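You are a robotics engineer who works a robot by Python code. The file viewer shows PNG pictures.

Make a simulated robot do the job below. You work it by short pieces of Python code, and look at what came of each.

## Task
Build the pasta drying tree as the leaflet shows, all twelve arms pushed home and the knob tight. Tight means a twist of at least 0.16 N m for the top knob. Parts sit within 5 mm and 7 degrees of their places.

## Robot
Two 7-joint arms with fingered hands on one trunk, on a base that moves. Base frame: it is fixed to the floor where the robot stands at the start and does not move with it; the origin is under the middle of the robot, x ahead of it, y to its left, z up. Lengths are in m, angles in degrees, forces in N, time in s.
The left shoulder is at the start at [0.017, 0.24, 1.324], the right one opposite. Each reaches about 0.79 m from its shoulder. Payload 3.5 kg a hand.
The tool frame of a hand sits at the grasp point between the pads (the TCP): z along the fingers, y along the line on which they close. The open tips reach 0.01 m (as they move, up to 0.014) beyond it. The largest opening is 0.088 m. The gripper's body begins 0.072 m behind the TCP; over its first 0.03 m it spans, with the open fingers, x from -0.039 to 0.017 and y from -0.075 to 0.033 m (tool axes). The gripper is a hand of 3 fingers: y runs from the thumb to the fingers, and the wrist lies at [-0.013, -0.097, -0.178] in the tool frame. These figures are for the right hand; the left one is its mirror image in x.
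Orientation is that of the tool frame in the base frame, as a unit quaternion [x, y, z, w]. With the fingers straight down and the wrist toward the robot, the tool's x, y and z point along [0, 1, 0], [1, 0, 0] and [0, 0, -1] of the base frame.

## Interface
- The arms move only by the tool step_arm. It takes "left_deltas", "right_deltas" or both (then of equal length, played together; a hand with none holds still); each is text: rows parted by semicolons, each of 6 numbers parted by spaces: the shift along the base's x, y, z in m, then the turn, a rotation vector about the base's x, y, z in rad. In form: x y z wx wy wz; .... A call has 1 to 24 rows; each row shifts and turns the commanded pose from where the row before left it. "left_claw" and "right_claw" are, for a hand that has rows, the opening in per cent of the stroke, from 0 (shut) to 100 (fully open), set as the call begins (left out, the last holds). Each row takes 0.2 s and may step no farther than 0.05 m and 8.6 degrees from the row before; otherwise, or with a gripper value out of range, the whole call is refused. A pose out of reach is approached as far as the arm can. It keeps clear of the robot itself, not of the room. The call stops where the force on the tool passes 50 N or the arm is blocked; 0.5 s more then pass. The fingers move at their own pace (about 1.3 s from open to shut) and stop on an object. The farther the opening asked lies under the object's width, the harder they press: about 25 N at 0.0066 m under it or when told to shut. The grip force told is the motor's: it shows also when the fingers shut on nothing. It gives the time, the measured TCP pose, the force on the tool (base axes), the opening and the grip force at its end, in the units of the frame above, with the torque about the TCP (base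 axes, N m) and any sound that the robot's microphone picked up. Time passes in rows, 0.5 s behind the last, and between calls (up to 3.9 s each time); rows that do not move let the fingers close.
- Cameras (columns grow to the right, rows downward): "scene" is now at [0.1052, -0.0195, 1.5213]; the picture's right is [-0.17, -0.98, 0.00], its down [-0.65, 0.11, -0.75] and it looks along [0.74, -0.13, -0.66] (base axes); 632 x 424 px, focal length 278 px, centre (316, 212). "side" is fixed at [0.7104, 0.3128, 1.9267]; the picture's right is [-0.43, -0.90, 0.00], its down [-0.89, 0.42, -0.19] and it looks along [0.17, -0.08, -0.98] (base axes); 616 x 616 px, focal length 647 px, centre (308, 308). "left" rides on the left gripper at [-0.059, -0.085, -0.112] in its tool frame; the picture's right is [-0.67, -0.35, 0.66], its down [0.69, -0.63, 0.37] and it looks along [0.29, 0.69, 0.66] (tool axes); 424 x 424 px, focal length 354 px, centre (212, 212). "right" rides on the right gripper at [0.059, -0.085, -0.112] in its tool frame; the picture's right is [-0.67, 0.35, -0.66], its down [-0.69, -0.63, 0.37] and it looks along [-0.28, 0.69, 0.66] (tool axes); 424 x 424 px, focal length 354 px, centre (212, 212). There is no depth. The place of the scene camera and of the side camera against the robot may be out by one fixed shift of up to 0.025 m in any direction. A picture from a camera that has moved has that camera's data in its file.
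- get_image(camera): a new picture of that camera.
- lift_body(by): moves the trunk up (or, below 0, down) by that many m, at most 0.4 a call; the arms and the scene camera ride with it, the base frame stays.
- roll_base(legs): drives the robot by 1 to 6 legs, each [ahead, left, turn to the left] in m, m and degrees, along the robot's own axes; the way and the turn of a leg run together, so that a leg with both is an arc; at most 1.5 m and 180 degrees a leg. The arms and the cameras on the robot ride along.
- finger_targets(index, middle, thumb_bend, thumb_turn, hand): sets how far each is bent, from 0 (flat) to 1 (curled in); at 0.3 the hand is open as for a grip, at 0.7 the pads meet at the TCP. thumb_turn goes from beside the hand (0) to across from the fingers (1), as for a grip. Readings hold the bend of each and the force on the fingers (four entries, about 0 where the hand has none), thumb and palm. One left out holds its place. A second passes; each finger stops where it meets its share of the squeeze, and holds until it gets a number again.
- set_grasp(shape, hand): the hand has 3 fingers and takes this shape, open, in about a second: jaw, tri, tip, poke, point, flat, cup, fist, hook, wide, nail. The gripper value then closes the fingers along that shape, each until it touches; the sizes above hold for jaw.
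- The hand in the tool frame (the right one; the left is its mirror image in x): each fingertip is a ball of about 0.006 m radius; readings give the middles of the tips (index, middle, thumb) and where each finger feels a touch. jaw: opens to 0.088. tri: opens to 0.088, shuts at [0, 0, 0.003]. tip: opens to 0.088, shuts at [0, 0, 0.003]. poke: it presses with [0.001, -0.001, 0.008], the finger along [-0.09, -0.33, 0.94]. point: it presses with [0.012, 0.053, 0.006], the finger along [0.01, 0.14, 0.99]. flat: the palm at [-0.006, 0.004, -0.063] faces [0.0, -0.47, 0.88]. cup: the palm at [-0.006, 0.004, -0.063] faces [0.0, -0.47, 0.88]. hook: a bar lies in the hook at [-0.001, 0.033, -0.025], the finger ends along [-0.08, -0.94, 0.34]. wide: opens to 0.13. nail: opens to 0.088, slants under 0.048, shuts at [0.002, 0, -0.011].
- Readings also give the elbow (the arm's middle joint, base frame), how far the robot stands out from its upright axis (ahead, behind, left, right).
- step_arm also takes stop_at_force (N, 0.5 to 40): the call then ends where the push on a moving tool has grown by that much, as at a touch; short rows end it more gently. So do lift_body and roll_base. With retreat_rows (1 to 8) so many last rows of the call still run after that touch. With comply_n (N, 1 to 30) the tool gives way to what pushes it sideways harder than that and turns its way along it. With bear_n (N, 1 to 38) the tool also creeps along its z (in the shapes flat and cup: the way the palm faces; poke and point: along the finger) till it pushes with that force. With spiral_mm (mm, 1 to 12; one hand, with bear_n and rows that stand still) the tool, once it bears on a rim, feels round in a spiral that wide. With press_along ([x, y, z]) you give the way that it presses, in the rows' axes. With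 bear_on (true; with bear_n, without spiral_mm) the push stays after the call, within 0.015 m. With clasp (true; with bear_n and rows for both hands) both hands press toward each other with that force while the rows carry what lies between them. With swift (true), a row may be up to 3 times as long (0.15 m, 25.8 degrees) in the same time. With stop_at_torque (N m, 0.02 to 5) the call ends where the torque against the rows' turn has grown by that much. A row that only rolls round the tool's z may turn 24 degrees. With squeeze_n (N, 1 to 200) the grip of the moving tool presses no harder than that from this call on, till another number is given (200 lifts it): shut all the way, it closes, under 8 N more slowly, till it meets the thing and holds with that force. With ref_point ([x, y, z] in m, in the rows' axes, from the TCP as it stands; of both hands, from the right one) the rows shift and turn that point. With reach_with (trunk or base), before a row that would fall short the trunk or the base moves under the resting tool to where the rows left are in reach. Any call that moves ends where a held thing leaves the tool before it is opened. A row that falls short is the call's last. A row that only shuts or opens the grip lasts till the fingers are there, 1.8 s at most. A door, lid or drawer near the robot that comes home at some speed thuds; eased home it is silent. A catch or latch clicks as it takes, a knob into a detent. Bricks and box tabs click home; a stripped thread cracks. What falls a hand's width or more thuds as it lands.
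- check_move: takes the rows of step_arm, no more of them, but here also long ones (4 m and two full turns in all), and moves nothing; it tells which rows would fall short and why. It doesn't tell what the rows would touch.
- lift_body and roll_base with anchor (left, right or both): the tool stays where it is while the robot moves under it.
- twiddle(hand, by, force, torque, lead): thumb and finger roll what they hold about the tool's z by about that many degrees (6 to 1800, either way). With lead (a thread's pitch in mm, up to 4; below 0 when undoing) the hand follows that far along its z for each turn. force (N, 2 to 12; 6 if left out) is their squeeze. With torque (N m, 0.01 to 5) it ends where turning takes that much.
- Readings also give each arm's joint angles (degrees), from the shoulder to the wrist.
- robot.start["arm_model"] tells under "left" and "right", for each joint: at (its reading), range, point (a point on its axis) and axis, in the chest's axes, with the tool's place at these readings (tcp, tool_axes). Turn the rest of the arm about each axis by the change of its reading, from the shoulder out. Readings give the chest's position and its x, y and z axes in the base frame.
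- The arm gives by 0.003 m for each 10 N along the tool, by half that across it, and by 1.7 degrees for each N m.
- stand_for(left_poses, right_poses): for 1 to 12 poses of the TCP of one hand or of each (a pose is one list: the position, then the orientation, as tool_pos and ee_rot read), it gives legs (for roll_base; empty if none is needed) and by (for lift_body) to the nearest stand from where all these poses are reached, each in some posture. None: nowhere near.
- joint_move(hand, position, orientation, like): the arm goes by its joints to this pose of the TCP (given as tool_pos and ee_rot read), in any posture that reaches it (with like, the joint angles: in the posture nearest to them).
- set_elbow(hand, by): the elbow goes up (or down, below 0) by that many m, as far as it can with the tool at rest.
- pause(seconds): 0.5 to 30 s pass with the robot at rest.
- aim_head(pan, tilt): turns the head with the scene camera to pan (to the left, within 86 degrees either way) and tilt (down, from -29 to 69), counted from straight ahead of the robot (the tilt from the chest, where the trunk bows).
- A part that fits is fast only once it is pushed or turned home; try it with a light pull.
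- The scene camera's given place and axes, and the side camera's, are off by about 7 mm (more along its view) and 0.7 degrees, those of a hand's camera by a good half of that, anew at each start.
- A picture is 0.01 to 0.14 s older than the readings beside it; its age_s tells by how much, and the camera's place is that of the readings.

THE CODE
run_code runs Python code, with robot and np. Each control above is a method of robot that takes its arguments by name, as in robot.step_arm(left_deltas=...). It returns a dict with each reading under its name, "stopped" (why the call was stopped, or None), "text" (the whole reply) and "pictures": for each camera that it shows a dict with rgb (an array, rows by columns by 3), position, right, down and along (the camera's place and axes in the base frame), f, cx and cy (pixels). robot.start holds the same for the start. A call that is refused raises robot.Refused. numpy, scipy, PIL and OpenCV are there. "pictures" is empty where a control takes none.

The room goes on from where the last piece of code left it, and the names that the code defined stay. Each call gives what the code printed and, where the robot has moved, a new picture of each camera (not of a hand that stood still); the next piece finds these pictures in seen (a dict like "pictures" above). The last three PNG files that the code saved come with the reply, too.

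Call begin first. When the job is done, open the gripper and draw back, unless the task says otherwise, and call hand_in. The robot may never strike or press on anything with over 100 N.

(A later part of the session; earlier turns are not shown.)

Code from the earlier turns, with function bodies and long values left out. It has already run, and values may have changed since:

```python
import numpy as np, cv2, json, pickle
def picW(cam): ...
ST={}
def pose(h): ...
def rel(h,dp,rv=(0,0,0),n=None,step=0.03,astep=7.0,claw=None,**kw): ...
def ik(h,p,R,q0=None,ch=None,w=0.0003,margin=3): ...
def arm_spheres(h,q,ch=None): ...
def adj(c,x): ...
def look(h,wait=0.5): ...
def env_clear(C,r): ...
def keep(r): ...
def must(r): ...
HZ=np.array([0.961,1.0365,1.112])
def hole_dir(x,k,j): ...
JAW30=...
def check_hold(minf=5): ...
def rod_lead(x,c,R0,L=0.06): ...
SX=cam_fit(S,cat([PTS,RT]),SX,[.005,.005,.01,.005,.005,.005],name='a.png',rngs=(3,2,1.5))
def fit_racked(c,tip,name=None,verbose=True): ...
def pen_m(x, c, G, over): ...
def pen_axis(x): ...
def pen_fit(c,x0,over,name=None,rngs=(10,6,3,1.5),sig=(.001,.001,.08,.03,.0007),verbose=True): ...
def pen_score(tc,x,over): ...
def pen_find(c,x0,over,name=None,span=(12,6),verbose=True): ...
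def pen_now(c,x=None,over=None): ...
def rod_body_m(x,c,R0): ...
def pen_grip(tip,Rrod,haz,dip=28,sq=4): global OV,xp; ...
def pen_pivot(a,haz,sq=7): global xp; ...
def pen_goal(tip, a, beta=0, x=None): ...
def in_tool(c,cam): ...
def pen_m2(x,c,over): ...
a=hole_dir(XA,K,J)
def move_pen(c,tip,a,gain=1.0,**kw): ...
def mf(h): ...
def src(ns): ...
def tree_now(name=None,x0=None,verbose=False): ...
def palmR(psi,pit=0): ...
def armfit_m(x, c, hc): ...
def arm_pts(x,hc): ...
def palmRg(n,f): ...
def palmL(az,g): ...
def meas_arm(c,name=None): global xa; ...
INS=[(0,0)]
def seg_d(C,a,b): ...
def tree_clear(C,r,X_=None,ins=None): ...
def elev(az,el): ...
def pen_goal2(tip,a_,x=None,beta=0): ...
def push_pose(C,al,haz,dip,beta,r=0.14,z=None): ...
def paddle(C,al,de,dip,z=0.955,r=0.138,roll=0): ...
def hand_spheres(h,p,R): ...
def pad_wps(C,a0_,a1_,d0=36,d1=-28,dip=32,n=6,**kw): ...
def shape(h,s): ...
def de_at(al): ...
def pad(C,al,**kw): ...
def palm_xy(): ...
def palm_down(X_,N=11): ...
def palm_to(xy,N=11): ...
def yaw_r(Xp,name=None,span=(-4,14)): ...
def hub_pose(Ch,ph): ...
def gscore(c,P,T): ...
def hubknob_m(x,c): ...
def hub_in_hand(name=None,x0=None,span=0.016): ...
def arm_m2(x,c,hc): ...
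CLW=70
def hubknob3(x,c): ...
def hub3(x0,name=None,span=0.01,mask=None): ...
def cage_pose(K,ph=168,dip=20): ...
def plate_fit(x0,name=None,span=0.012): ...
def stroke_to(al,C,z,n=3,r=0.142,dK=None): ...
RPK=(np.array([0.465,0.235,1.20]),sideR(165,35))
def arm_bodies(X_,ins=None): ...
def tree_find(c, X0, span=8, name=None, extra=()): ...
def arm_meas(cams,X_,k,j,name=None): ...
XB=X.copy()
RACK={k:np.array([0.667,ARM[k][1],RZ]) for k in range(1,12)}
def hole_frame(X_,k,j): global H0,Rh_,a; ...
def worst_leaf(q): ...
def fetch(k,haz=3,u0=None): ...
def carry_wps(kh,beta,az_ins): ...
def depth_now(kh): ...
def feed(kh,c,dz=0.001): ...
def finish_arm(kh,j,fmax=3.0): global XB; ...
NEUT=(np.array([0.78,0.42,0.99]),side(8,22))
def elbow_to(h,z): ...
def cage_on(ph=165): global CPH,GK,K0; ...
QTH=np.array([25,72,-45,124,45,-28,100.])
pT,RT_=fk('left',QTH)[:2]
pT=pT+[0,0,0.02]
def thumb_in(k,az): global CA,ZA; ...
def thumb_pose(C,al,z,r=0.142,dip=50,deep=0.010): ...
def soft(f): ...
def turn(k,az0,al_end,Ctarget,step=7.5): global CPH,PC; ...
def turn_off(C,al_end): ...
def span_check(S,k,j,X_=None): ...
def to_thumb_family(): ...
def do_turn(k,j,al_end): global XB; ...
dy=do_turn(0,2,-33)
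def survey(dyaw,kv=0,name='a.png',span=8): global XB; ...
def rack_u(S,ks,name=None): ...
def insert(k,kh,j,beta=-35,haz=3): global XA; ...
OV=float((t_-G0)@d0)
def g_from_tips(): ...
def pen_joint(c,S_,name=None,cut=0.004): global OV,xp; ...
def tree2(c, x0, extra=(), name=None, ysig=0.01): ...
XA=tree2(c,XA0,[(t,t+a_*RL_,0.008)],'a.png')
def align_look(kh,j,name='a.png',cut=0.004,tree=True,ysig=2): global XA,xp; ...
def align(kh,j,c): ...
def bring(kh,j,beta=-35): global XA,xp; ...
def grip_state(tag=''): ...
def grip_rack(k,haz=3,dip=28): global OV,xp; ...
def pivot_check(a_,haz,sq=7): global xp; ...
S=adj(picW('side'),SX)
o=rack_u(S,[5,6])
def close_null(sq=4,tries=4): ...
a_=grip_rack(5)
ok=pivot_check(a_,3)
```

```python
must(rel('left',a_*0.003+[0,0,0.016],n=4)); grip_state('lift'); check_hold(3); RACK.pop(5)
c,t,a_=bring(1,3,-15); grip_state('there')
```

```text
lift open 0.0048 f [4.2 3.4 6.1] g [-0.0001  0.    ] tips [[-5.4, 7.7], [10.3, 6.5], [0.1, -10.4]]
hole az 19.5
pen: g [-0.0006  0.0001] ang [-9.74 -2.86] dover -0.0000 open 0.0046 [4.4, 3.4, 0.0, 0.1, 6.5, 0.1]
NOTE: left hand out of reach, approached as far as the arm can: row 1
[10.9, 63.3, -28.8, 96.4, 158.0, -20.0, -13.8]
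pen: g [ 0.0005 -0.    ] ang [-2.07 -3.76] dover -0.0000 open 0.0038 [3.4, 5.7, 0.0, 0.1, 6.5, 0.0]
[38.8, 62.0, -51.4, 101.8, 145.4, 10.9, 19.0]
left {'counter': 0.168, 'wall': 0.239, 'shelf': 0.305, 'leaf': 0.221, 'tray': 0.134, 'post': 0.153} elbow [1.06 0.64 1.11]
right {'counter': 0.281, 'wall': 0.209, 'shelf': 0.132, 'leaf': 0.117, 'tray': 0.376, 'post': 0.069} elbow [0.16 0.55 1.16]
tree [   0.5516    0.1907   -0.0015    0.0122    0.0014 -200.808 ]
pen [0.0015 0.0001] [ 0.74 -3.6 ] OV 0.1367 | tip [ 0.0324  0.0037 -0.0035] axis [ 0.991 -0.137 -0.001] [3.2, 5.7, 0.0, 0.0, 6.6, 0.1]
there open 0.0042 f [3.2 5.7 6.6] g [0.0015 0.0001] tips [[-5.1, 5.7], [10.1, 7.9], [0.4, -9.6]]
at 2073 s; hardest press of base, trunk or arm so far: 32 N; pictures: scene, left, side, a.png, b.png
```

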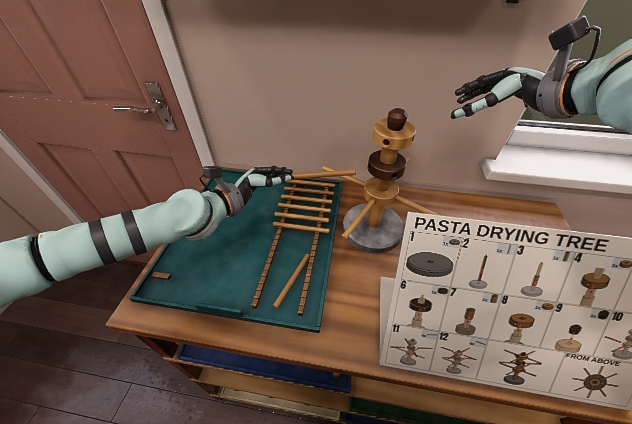

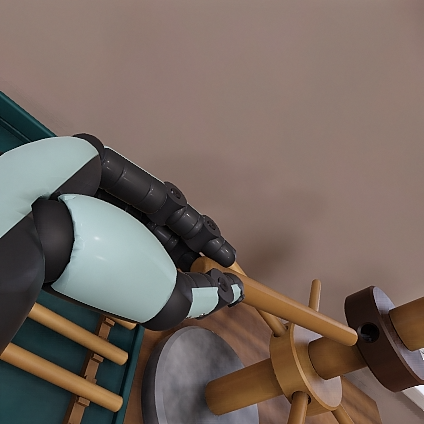

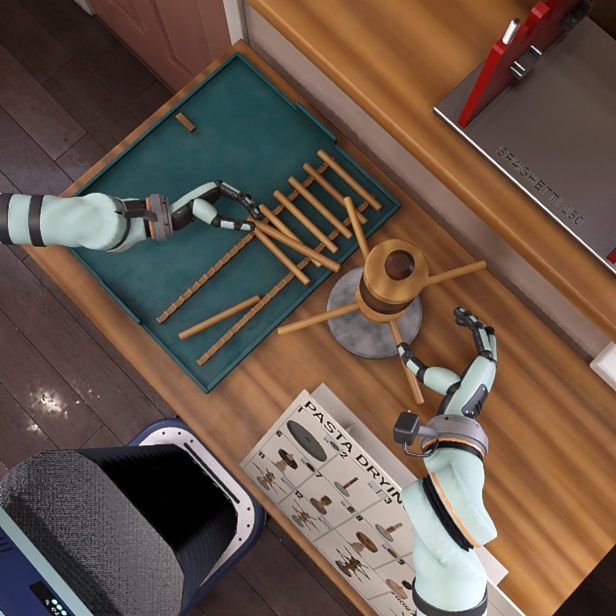

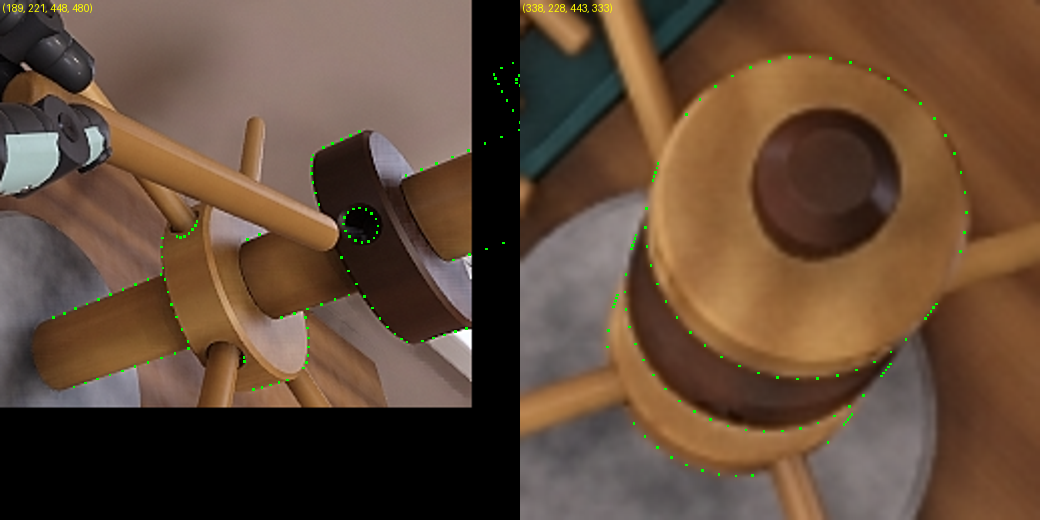

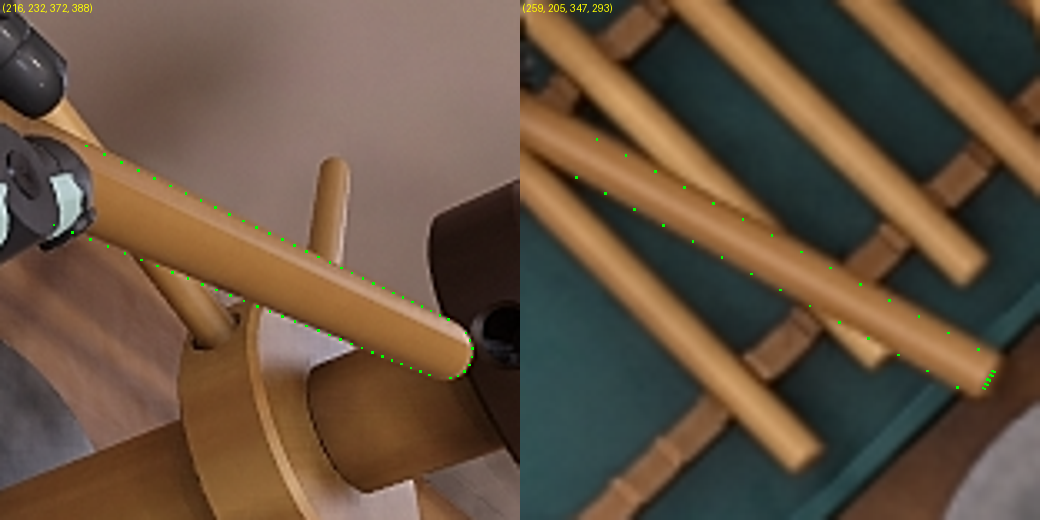

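```python
src(['tree2','tree_raw','overlay','hole_dir','proj'])
from PIL import Image
im=c['rgb'][305:360,340:395].astype(float)/255
im=(np.clip(im*2.2,0,1)**0.7*255).astype(np.uint8)
Image.fromarray(im).resize((880,880),Image.BICUBIC).save('a.png')
```

```text
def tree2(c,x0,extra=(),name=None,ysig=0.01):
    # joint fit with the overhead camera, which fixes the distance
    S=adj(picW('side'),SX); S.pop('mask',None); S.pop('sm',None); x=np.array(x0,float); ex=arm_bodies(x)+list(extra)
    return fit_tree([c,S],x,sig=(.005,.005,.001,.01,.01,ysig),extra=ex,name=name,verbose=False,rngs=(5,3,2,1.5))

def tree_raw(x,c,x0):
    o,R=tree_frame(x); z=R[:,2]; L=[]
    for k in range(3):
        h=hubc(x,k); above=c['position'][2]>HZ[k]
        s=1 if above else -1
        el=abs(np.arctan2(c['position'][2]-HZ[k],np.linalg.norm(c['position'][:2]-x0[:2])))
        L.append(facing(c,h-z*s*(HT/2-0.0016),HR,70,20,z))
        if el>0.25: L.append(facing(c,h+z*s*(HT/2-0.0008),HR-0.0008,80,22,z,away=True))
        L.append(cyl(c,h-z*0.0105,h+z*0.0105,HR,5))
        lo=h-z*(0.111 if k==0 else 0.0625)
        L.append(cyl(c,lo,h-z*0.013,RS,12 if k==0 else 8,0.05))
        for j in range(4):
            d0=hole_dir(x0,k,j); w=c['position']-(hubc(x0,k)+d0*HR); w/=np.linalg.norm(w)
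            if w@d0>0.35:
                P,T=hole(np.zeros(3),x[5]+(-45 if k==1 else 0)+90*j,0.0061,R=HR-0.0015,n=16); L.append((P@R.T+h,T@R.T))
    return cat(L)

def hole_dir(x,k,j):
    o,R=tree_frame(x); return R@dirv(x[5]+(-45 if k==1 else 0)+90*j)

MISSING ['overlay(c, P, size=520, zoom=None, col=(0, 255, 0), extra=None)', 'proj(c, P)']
at 2073 s; hardest press of base, trunk or arm so far: 32 N; pictures: a.png
```

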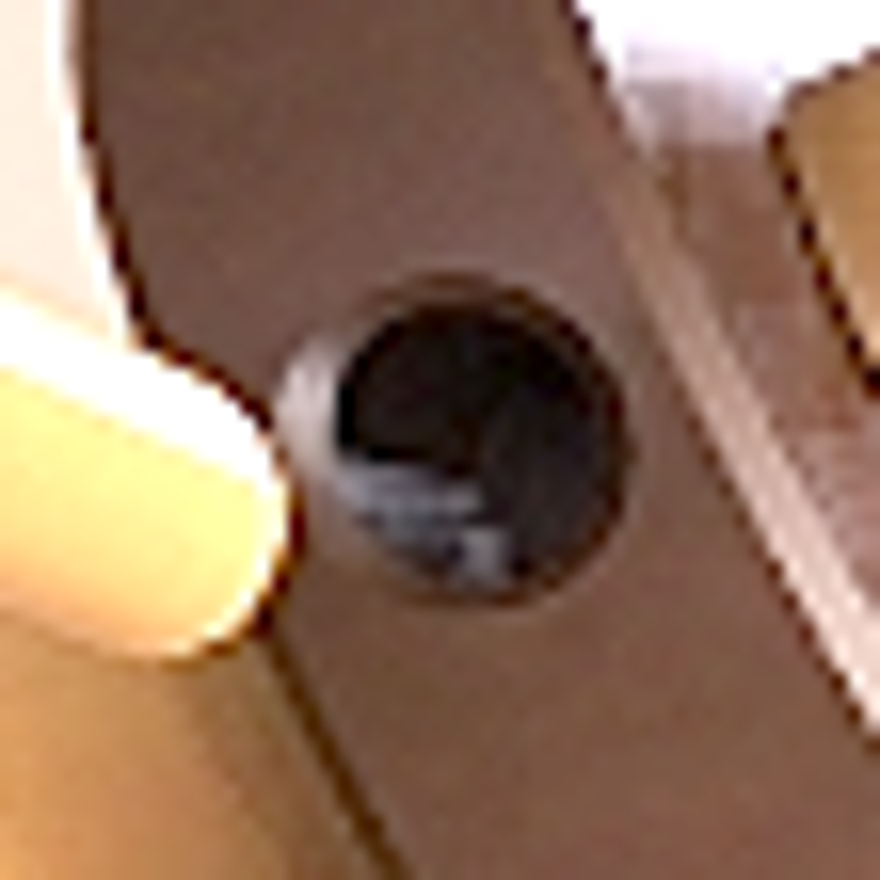

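```python
YB=XB[5]
c=align(1,3,c); grip_state()
```

```text
tree [   0.5517    0.1905   -0.0016    0.0111    0.0044 -200.8082]
pen [0.0015 0.0001] [ 1.75 -3.27] OV 0.1389 | tip [ 0.009  -0.0001 -0.0017] axis [ 1.    -0.     0.016] [3.0, 5.6, 0.1, 0.1, 6.6, 0.0]
tree [   0.5517    0.1905   -0.0017    0.0105    0.0029 -200.8076]
pen [0.0015 0.0001] [ 1.68 -3.55] OV 0.1370 | tip [ 0.0118 -0.0005  0.0009] axis [ 1.    -0.006 -0.005] [3.1, 5.9, 0.0, 0.1, 6.7, 0.0]
 open 0.0042 f [3.1 5.9 6.7] g [0.0015 0.0001] tips [[-5.1, 5.7], [10.1, 7.9], [0.4, -9.6]]
at 2077 s; hardest press of base, trunk or arm so far: 32 N; pictures: scene, left, side, a.png, b.png
```

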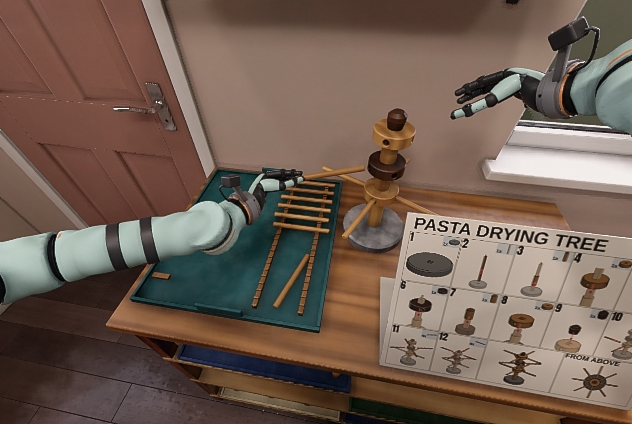

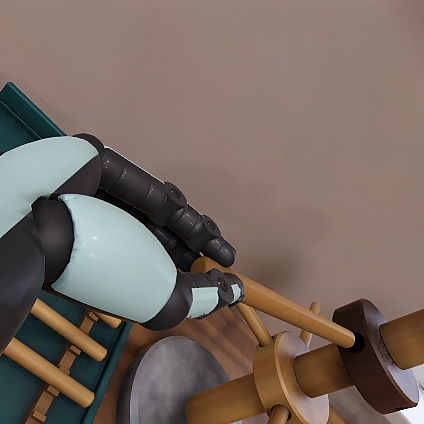

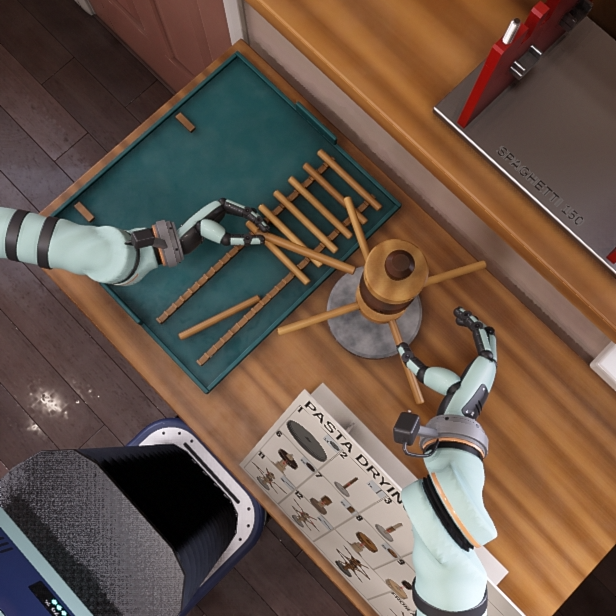

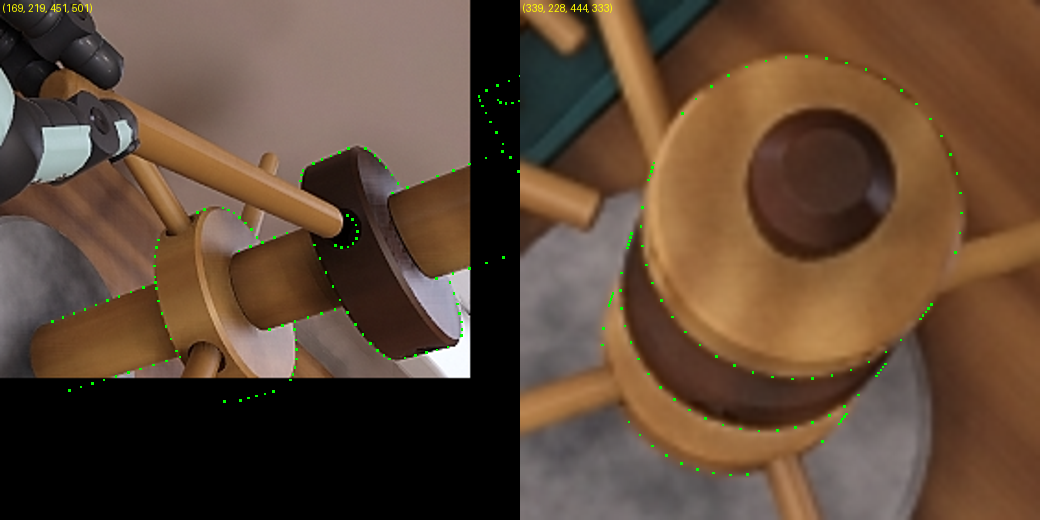

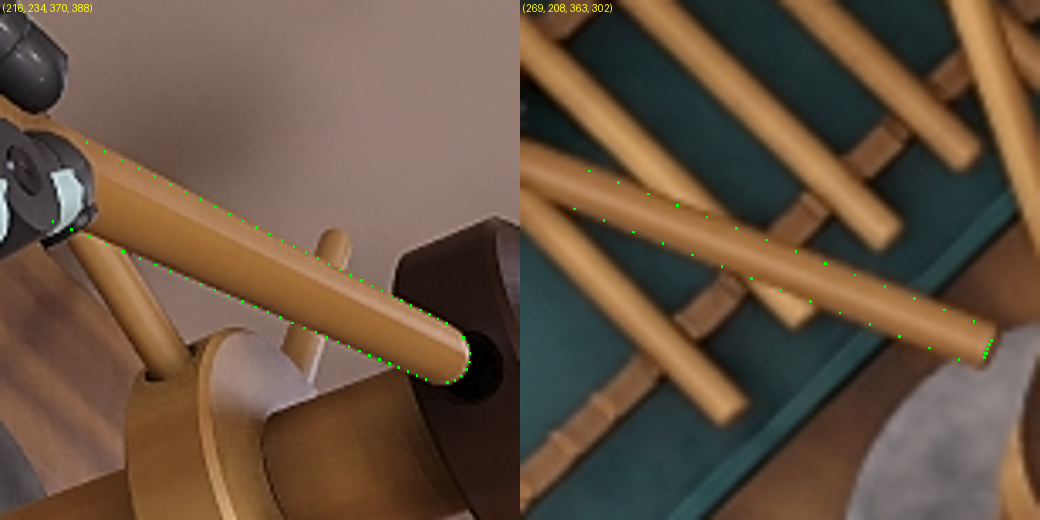

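```python
dep,sh,c=feed(1,c,dz=0.001); grip_state()
```

```text
depth 8.1 hub shift [-0.6  0.7 -0.9] F [ 0.2 -0.7 -0.5] [3.1, 5.8, 0.0, 0.0, 6.7, 0.0]
depth 22.3 hub shift [-1.4  0.5  0.3] F [-0.4  0.4 -0.3] [3.2, 5.9, 0.1, 0.0, 6.7, 0.0]
   [0.34 0.11 0.03]   [0.01 0.01 0.29]   [0.6  0.26 0.49]   [1.12 0.37 0.33]   [ 0.46 -0.15  0.96]   [ 0.87 -0.03  0.82]   [1.71 0.07 1.08]
depth 23.5 hub shift [-14.6   1.    0.3] F [1.7 0.1 1.5] [2.9, 5.1, 0.0, 0.0, 6.9, 0.0]
 open 0.0042 f [2.9 5.1 6.9] g [0.0014 0.0004] tips [[-5.1, 5.7], [10.1, 7.9], [0.0, -9.0]]
at 2089 s; hardest press of base, trunk or arm so far: 32 N; pictures: scene, left, side
```

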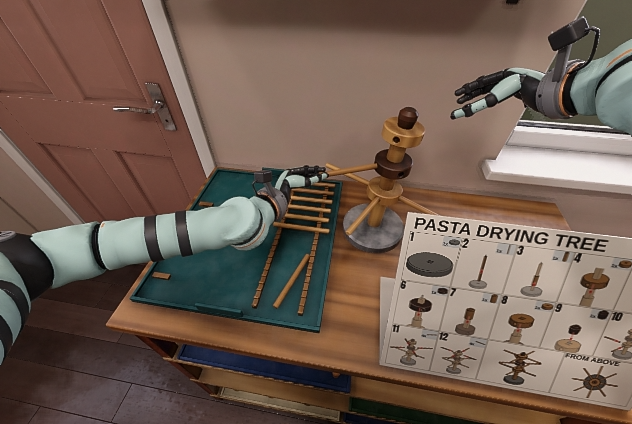

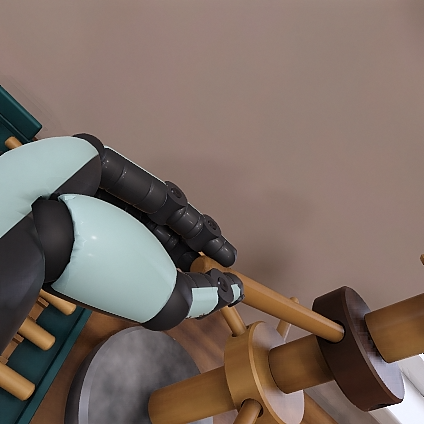

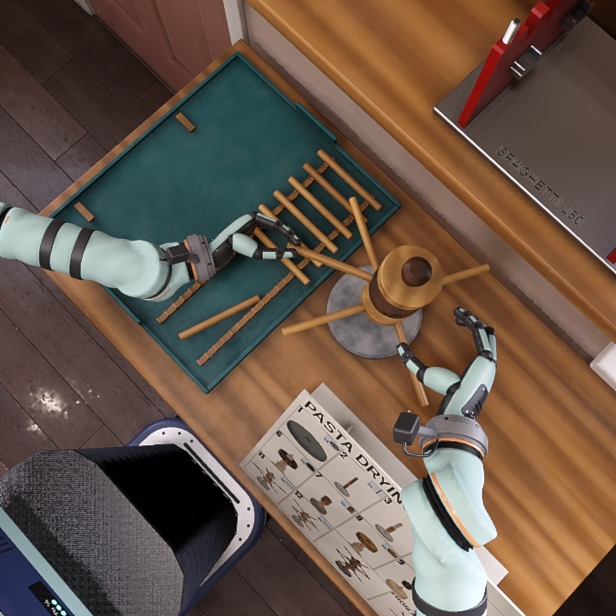

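```python
must(rel('left',a*0.0115,n=8)); dep,sh,c=depth_now(1)
```

```text
depth 22.8 hub shift [-4.9 -0.2  0.5] F [ 0.6 -1.5 -0.5] [2.6, 5.6, 0.0, 0.0, 6.3, 0.1]
at 2092 s; hardest press of base, trunk or arm so far: 32 N; pictures: scene, left, side
```

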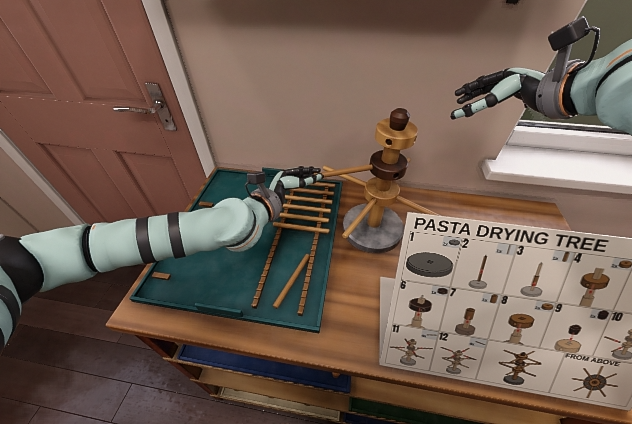

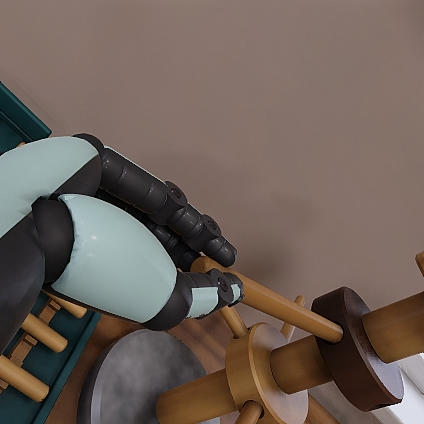

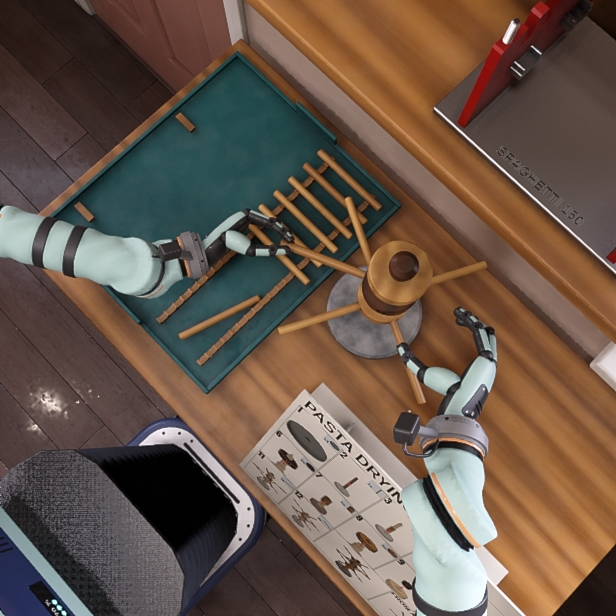

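```python
def release_arm(kh,j):
    global XB
    must(rel('left',[0,0,0],n=4,claw=26,squeeze_n=200))
    must(rel('left',a*0.026,n=6,stop_at_force=2))
    if (kh,j) not in INS: INS.append((kh,j))
    must(rel('left',[0.035,0.0,0.02],n=3,stop_at_force=3))
    c=look('left'); c['mask']=JAW30
    XB=tree2(c,XA,name='a.png'); print('tree',XB.round(4))
    S=adj(picW('side'),SX); S['far']=True; S.pop('mask',None)
    return c,S,arm_meas([S],XB,kh,j,'b.png')
must(rel('left',a*0.002,n=2))
c,S,x=release_arm(1,3)
for jj in range(4): arm_meas([S],XB,0,jj)
```

```text
tree [   0.5503    0.1903   -0.0008    0.0078    0.0006 -200.8076]
arm 1 3 az-hole 0.7 el -2.4 r 0.1646
arm 0 0 az-hole -4.7 el -2.2 r 0.1659
arm 0 1 az-hole -4.5 el -2.4 r 0.1637
arm 0 2 az-hole -4.0 el -2.1 r 0.1644
arm 0 3 az-hole -5.1 el -2.2 r 0.1652
at 2098 s; hardest press of base, trunk or arm so far: 32 N; pictures: scene, left, side, a.png, b.png
```

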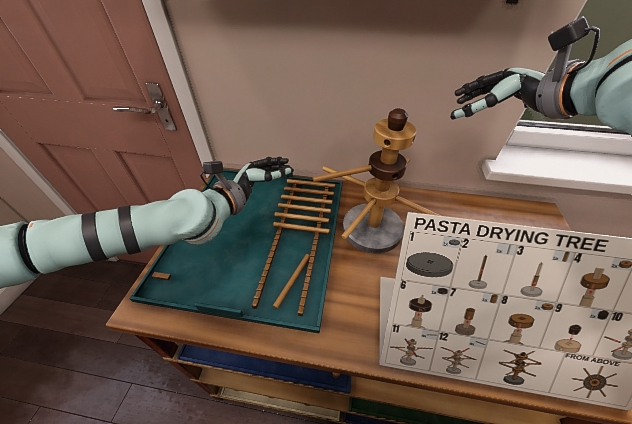

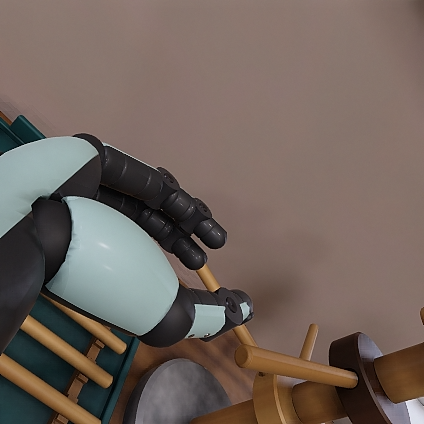

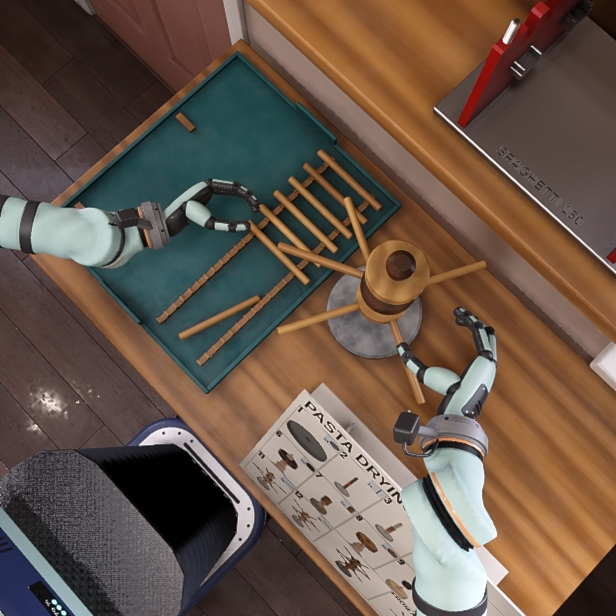

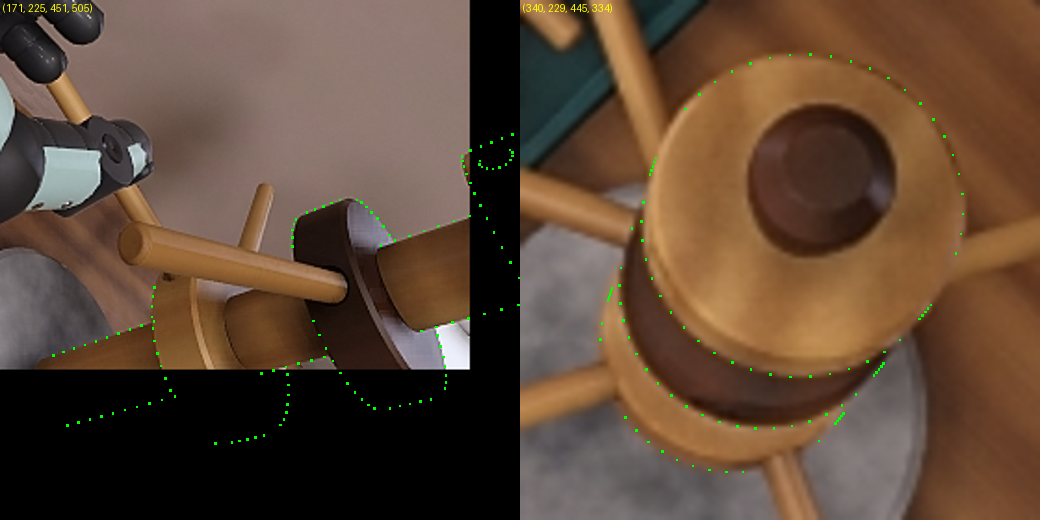

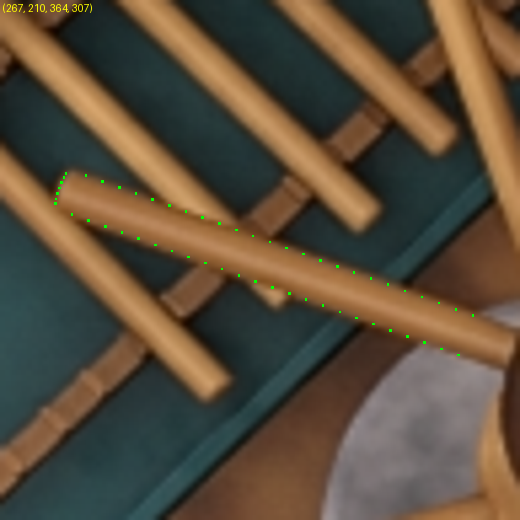

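```python
sc=picW('scene')
Image.fromarray(sc['rgb'][205:400,385:632]).resize((1235,975),Image.LANCZOS).save('a.png')
import os,glob
print([f for f in glob.glob('*.png')][:50])
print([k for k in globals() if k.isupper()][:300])
```

```text
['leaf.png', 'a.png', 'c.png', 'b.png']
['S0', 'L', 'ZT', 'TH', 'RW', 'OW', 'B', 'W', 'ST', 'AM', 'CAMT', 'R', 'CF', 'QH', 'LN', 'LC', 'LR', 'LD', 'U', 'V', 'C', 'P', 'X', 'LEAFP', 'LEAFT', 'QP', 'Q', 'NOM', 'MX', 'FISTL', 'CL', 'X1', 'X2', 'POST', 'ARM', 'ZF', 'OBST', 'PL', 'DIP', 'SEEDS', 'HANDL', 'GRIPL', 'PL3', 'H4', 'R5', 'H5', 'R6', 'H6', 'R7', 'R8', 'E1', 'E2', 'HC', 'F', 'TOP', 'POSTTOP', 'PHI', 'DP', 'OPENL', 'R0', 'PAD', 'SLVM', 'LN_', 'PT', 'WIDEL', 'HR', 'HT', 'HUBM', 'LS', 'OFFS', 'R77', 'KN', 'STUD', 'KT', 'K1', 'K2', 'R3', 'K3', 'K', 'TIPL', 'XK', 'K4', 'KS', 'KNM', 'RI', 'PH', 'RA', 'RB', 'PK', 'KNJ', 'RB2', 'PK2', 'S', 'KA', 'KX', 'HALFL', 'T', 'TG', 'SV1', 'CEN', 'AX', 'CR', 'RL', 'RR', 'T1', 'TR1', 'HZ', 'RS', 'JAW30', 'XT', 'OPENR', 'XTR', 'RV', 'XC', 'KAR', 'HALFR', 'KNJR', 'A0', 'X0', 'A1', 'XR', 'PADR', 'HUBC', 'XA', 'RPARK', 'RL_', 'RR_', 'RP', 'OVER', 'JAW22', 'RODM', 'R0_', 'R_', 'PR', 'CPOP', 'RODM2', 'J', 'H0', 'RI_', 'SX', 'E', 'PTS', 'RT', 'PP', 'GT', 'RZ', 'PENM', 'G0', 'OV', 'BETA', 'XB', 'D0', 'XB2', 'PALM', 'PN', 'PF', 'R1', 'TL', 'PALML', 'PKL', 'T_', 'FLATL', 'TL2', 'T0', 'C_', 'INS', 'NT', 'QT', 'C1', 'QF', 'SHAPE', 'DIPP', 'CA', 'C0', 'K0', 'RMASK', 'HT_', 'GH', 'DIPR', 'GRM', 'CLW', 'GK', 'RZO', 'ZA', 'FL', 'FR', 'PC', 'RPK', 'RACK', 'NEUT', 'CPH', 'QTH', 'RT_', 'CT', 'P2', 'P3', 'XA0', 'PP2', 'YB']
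at 2098 s; hardest press of base, trunk or arm so far: 32 N; pictures: a.png
```

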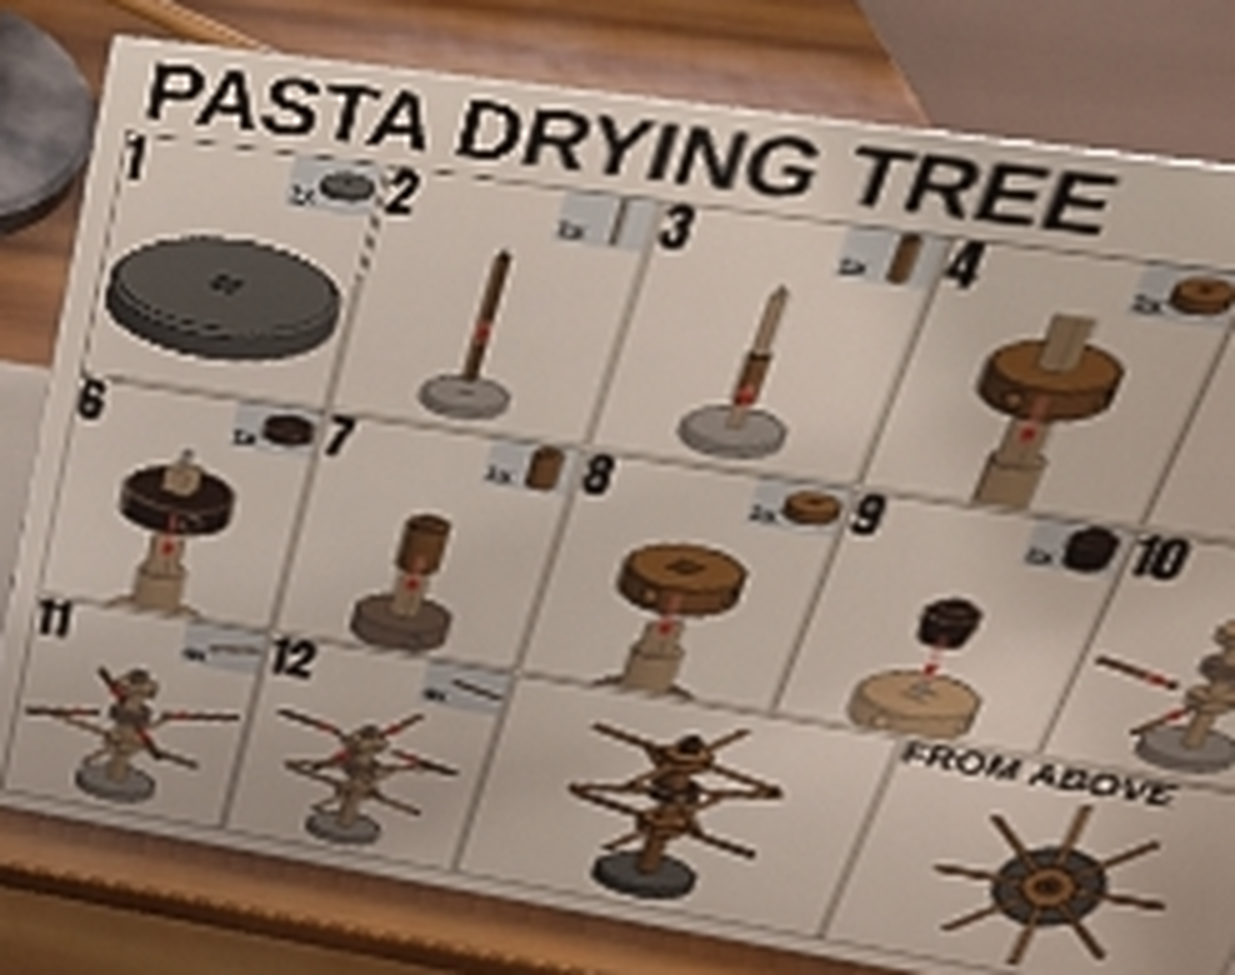

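```python
src(['thumb_pose','cage_pose','arm_spheres','simpath','ik','env_clear','plate_fit','tree_find','hub3','chkpath'])
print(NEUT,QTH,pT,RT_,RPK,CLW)
```

```text
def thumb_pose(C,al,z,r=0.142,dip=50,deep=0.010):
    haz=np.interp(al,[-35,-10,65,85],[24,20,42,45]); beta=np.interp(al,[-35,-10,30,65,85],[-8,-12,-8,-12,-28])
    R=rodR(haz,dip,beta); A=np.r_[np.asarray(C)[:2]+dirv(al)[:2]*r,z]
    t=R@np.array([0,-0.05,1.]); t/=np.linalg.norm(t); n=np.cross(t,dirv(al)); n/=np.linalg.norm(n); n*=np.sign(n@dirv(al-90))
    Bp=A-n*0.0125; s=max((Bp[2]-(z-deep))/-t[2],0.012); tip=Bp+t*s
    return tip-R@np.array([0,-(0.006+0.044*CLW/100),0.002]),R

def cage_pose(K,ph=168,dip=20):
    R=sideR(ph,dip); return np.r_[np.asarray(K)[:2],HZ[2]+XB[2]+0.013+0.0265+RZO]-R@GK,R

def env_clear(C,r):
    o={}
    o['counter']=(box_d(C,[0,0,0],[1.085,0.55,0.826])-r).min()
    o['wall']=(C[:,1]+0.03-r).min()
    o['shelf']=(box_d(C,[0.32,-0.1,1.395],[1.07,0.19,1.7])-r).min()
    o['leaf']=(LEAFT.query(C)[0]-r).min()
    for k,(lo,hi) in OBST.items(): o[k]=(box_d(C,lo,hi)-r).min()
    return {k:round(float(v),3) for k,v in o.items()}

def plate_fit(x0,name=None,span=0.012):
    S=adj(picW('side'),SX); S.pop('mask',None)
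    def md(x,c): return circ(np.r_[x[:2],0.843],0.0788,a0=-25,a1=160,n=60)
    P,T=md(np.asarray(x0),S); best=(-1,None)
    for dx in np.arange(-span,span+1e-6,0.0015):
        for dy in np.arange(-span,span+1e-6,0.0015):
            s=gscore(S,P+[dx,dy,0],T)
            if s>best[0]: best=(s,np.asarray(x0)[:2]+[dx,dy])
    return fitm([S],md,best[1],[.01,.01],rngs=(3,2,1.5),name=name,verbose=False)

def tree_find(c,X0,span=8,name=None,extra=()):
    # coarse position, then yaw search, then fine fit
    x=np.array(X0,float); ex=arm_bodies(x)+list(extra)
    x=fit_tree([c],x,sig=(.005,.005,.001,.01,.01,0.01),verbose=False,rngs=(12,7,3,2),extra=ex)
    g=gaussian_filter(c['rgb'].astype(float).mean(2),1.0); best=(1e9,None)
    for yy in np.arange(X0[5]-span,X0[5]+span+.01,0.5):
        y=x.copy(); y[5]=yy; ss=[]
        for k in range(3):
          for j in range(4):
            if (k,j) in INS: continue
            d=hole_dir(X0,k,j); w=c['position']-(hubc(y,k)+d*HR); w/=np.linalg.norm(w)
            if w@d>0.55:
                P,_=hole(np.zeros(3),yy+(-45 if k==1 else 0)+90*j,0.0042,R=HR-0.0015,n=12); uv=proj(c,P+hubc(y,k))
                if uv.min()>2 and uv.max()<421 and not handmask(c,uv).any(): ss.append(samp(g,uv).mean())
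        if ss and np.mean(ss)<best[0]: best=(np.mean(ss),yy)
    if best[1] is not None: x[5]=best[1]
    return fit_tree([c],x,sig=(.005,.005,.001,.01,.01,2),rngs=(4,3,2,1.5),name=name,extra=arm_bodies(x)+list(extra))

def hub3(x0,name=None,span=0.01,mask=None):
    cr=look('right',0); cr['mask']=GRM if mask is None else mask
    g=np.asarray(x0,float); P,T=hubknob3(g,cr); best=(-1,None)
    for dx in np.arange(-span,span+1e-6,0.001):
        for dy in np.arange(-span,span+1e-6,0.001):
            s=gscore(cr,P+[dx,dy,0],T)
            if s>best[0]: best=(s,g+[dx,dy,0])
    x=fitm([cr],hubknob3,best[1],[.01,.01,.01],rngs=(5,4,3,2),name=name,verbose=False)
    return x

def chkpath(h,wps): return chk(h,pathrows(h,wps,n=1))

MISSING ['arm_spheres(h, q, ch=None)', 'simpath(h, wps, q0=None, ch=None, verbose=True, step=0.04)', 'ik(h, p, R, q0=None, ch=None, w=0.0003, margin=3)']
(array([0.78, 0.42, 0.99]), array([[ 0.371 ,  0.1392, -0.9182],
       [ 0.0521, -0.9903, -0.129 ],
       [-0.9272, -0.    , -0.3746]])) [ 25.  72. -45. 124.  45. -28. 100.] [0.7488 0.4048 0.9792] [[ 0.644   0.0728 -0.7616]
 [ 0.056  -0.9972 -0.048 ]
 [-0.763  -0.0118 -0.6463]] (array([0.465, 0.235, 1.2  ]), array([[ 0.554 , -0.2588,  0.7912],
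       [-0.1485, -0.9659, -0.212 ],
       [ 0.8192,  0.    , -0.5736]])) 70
at 2098 s; hardest press of base, trunk or arm so far: 32 N; pictures: none, as the robot has not moved
```

```python
def simstroke(k,az0,ins,j):
    X=XB.copy(); X[3:5]=0; q=QTH.copy(); qr=np.array(ST['right_joint angles'])
    d=hole_dir(X,k,j); azn=np.degrees(np.arctan2(d[1],d[0]))
    for al in np.r_[az0+4,np.linspace(az0-4,-33,7)]:
        Xr=X.copy(); Xr[5]+=min(al+6.5,az0)-azn
        p,R=thumb_pose(X[:2],al,HZ[k]-0.004,r=float(np.interp(al,[-33,66],[0.132,0.146])))
        o=ik('left',p,R,q); q=np.array(o[0] if isinstance(o,tuple) else o)
        C,r=arm_spheres('left',q); oth=[i for i in ins if i!=(k,j)]
        da,dh=tree_clear(C,r,Xr,oth)
        pr,Rr=cage_pose(X[:2],float(np.interp(al,[-30,50],[118,165]))); o2=ik('right',pr,Rr,qr); qr=np.array(o2[0] if isinstance(o2,tuple) else o2)
        C2,r2=arm_spheres('right',qr); db,_=tree_clear(C2,r2,Xr,ins)
        lr=(np.linalg.norm(C[:,None]-C2[None],axis=2)-r[:,None]-r2[None]).min()
        e=env_clear(C,r); e2=env_clear(C2,r2)
        print('%4.0f'%al,q.round(0),o[1:] if isinstance(o,tuple) else '', 'L arms %.3f hub %.3f | R arms %.3f | LR %.3f'%(da.min(),dh.min(),db.min(),lr),'Lleaf',e['leaf'],'Lshelf',e['shelf'],'Rleaf',e2['leaf'])
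simstroke(1,25,INS,3)
print()
allins=[(k,j) for k in range(3) for j in range(4)]
simstroke(1,65,[i for i in allins if i[0]<2],3)
print()
simstroke(2,65,allins,3)
```

```text
29 [ 59.  44. -50.  99.  58. -78. 133.] (np.float64(1.596426881898631e-05), np.float64(0.04334100859789549)) L arms 0.068 hub 0.088 | R arms 0.096 | LR 0.083 Lleaf 0.148 Lshelf 0.239 Rleaf 0.028
  21 [ 60.  44. -50.  93.  61. -73. 124.] (np.float64(3.7504303728747387e-06), np.float64(0.007003382388357186)) L arms 0.057 hub 0.086 | R arms 0.096 | LR 0.079 Lleaf 0.165 Lshelf 0.227 Rleaf 0.028
  12 [ 61.  43. -49.  86.  65. -68. 115.] (np.float64(5.0153798092052075e-06), np.float64(0.008924740431344358)) L arms 0.056 hub 0.085 | R arms 0.096 | LR 0.076 Lleaf 0.184 Lshelf 0.213 Rleaf 0.029
   3 [ 63.  41. -49.  77.  70. -64. 104.] (np.float64(6.223536671948444e-06), np.float64(0.010393064693315766)) L arms 0.060 hub 0.084 | R arms 0.096 | LR 0.072 Lleaf 0.202 Lshelf 0.2 Rleaf 0.029
  -6 [ 66.  37. -48.  67.  76. -62.  93.] (np.float64(8.200889273063918e-06), np.float64(0.012346311062073746)) L arms 0.063 hub 0.082 | R arms 0.097 | LR 0.069 Lleaf 0.218 Lshelf 0.191 Rleaf 0.03
 -15 [ 69.  33. -47.  57.  77. -59.  86.] (np.float64(7.810683842595885e-06), np.float64(0.008697230145609063)) L arms 0.071 hub 0.079 | R arms 0.097 | LR 0.063 Lleaf 0.228 Lshelf 0.187 Rleaf 0.031
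 -24 [ 72.  29. -48.  49.  76. -56.  83.] (np.float64(7.458633343679721e-06), np.float64(0.005310406129016302)) L arms 0.081 hub 0.077 | R arms 0.098 | LR 0.054 Lleaf 0.234 Lshelf 0.187 Rleaf 0.031
 -33 [ 75.  24. -48.  38.  75. -52.  79.] (np.float64(1.2597112379278793e-05), np.float64(0.009193523772600467)) L arms 0.093 hub 0.068 | R arms 0.098 | LR 0.045 Lleaf 0.23 Lshelf 0.187 Rleaf 0.031

  69 [  59.   33.  -52.  107.   62. -105.  165.] (np.float64(3.1196523017400884e-05), np.float64(0.07526694310357948)) L arms 0.047 hub 0.064 | R arms 0.093 | LR 0.080 Lleaf 0.069 Lshelf 0.26 Rleaf 0.025
  61 [  59.   36.  -52.  108.   59. -102.  160.] (np.float64(1.7568540873338712e-06), np.float64(0.0041987442536620045)) L arms 0.043 hub 0.072 | R arms 0.093 | LR 0.090 Lleaf 0.087 Lshelf 0.261 Rleaf 0.025
  45 [ 58.  41. -51. 105.  58. -90. 147.] (np.float64(5.161316698897604e-06), np.float64(0.011305309971016643)) L arms 0.045 hub 0.086 | R arms 0.094 | LR 0.088 Lleaf 0.117 Lshelf 0.251 Rleaf 0.025
  30 [ 58.  44. -50.  99.  58. -79. 133.] (np.float64(5.801594143509834e-06), np.float64(0.011445275111435655)) L arms 0.051 hub 0.088 | R arms 0.093 | LR 0.083 Lleaf 0.146 Lshelf 0.239 Rleaf 0.026
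  14 [ 60.  43. -49.  88.  64. -69. 117.] (np.float64(8.031392856364547e-06), np.float64(0.014528434501681167)) L arms 0.055 hub 0.085 | R arms 0.092 | LR 0.076 Lleaf 0.18 Lshelf 0.216 Rleaf 0.027
  -2 [ 64.  39. -47.  72.  72. -63.  98.] (np.float64(1.1769558256115457e-05), np.float64(0.01864007617292647)) L arms 0.062 hub 0.083 | R arms 0.093 | LR 0.071 Lleaf 0.21 Lshelf 0.195 Rleaf 0.028
 -17 [ 69.  32. -46.  55.  76. -59.  85.] (np.float64(1.4749813767712995e-05), np.float64(0.016536612621948)) L arms 0.073 hub 0.079 | R arms 0.092 | LR 0.061 Lleaf 0.23 Lshelf 0.187 Rleaf 0.03
 -33 [ 75.  24. -47.  38.  74. -52.  78.] (np.float64(2.032462683666684e-05), np.float64(0.014421103461269388)) L arms 0.093 hub 0.068 | R arms 0.092 | LR 0.045 Lleaf 0.23 Lshelf 0.187 Rleaf 0.031

  69 [  67.   34.  -48.  109.   75. -115.  169.] (np.float64(6.567102468630006e-05), np.float64(0.14210426985532754)) L arms 0.047 hub 0.064 | R arms 0.020 | LR 0.053 Lleaf 0.059 Lshelf 0.204 Rleaf 0.025
  61 [  66.   37.  -47.  110.   73. -112.  163.] (np.float64(2.11084906807709e-06), np.float64(0.004746622692648659)) L arms 0.043 hub 0.072 | R arms 0.020 | LR 0.065 Lleaf 0.078 Lshelf 0.204 Rleaf 0.025
  45 [  63.   41.  -44.  107.   70. -102.  148.] (np.float64(5.762248720685959e-06), np.float64(0.012041388071116146)) L arms 0.045 hub 0.086 | R arms 0.020 | LR 0.076 Lleaf 0.117 Lshelf 0.192 Rleaf 0.025
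  30 [ 63.  43. -42. 101.  69. -91. 133.] (np.float64(6.016653635451819e-06), np.float64(0.01126115238333001)) L arms 0.051 hub 0.088 | R arms 0.018 | LR 0.075 Lleaf 0.154 Lshelf 0.176 Rleaf 0.026
  14 [ 64.  42. -39.  89.  72. -83. 117.] (np.float64(7.325882926569197e-06), np.float64(0.011800650832639125)) L arms 0.055 hub 0.085 | R arms 0.017 | LR 0.074 Lleaf 0.188 Lshelf 0.154 Rleaf 0.027
  -2 [ 68.  38. -38.  74.  77. -78. 100.] (np.float64(1.0081560627707022e-05), np.float64(0.013745971934720673)) L arms 0.062 hub 0.083 | R arms 0.018 | LR 0.074 Lleaf 0.218 Lshelf 0.126 Rleaf 0.028
 -17 [ 73.  32. -37.  58.  77. -72.  89.] (np.float64(1.2465799705573538e-05), np.float64(0.012255831711433357)) L arms 0.073 hub 0.079 | R arms 0.020 | LR 0.074 Lleaf 0.243 Lshelf 0.114 Rleaf 0.03
 -33 [ 79.  26. -39.  43.  73. -65.  83.] (np.float64(1.55403861352599e-05), np.float64(0.010253122078286858)) L arms 0.093 hub 0.074 | R arms 0.017 | LR 0.077 Lleaf 0.253 Lshelf 0.112 Rleaf 0.031
at 2098 s; hardest press of base, trunk or arm so far: 32 N; pictures: none, as the robot has not moved
```

```python
XB[3:5]=0
dy=do_turn(1,3,-33); print(dy)
```

```text
[ 15.4  80.3 -43.3 123.7 118.6   5.9  18.9] -> [26.1, 74.2, -43.2, 126.4, 49.1, -29.7, 100.0]
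knob [-0.0004  0.0003  0.002 ]
cage 0.0108 [0.7, 0.1, 0.1, 0.0, 0.3, 0.0]
STOPPED: stopped in row 1 (right hand): the held thing left the tool; the commanded pose is now the measured one
Traceback (most recent call last):
  File "code313", line 2, in <module>
    dy=do_turn(1,3,-33); print(dy)
  File "code283", line 19, in do_turn
    to_thumb_family(); cage_on(); thumb_in(k,az); C=turn(k,az,al_end,CT); turn_off(C,al_end)
                                  ~~~~~~~~^^^^^^
  File "code277", line 9, in thumb_in
    must(go('left',wps,claw=CLW,squeeze_n=200,stop_at_force=3)); clr()
    ~~~~^^^^^^^^^^^^^^^^^^^^^^^^^^^^^^^^^^^^^^^^^^^^^^^^^^^^^^^
  File "code130", line 2, in must
    assert r is not None and not r['stopped'], 'stopped or not run'
           ^^^^^^^^^^^^^^^^^^^^^^^^^^^^^^^^^^
AssertionError: stopped or not run
at 2121 s; hardest press of base, trunk or arm so far: 32 N; pictures: scene, right, left, side, c.png
```

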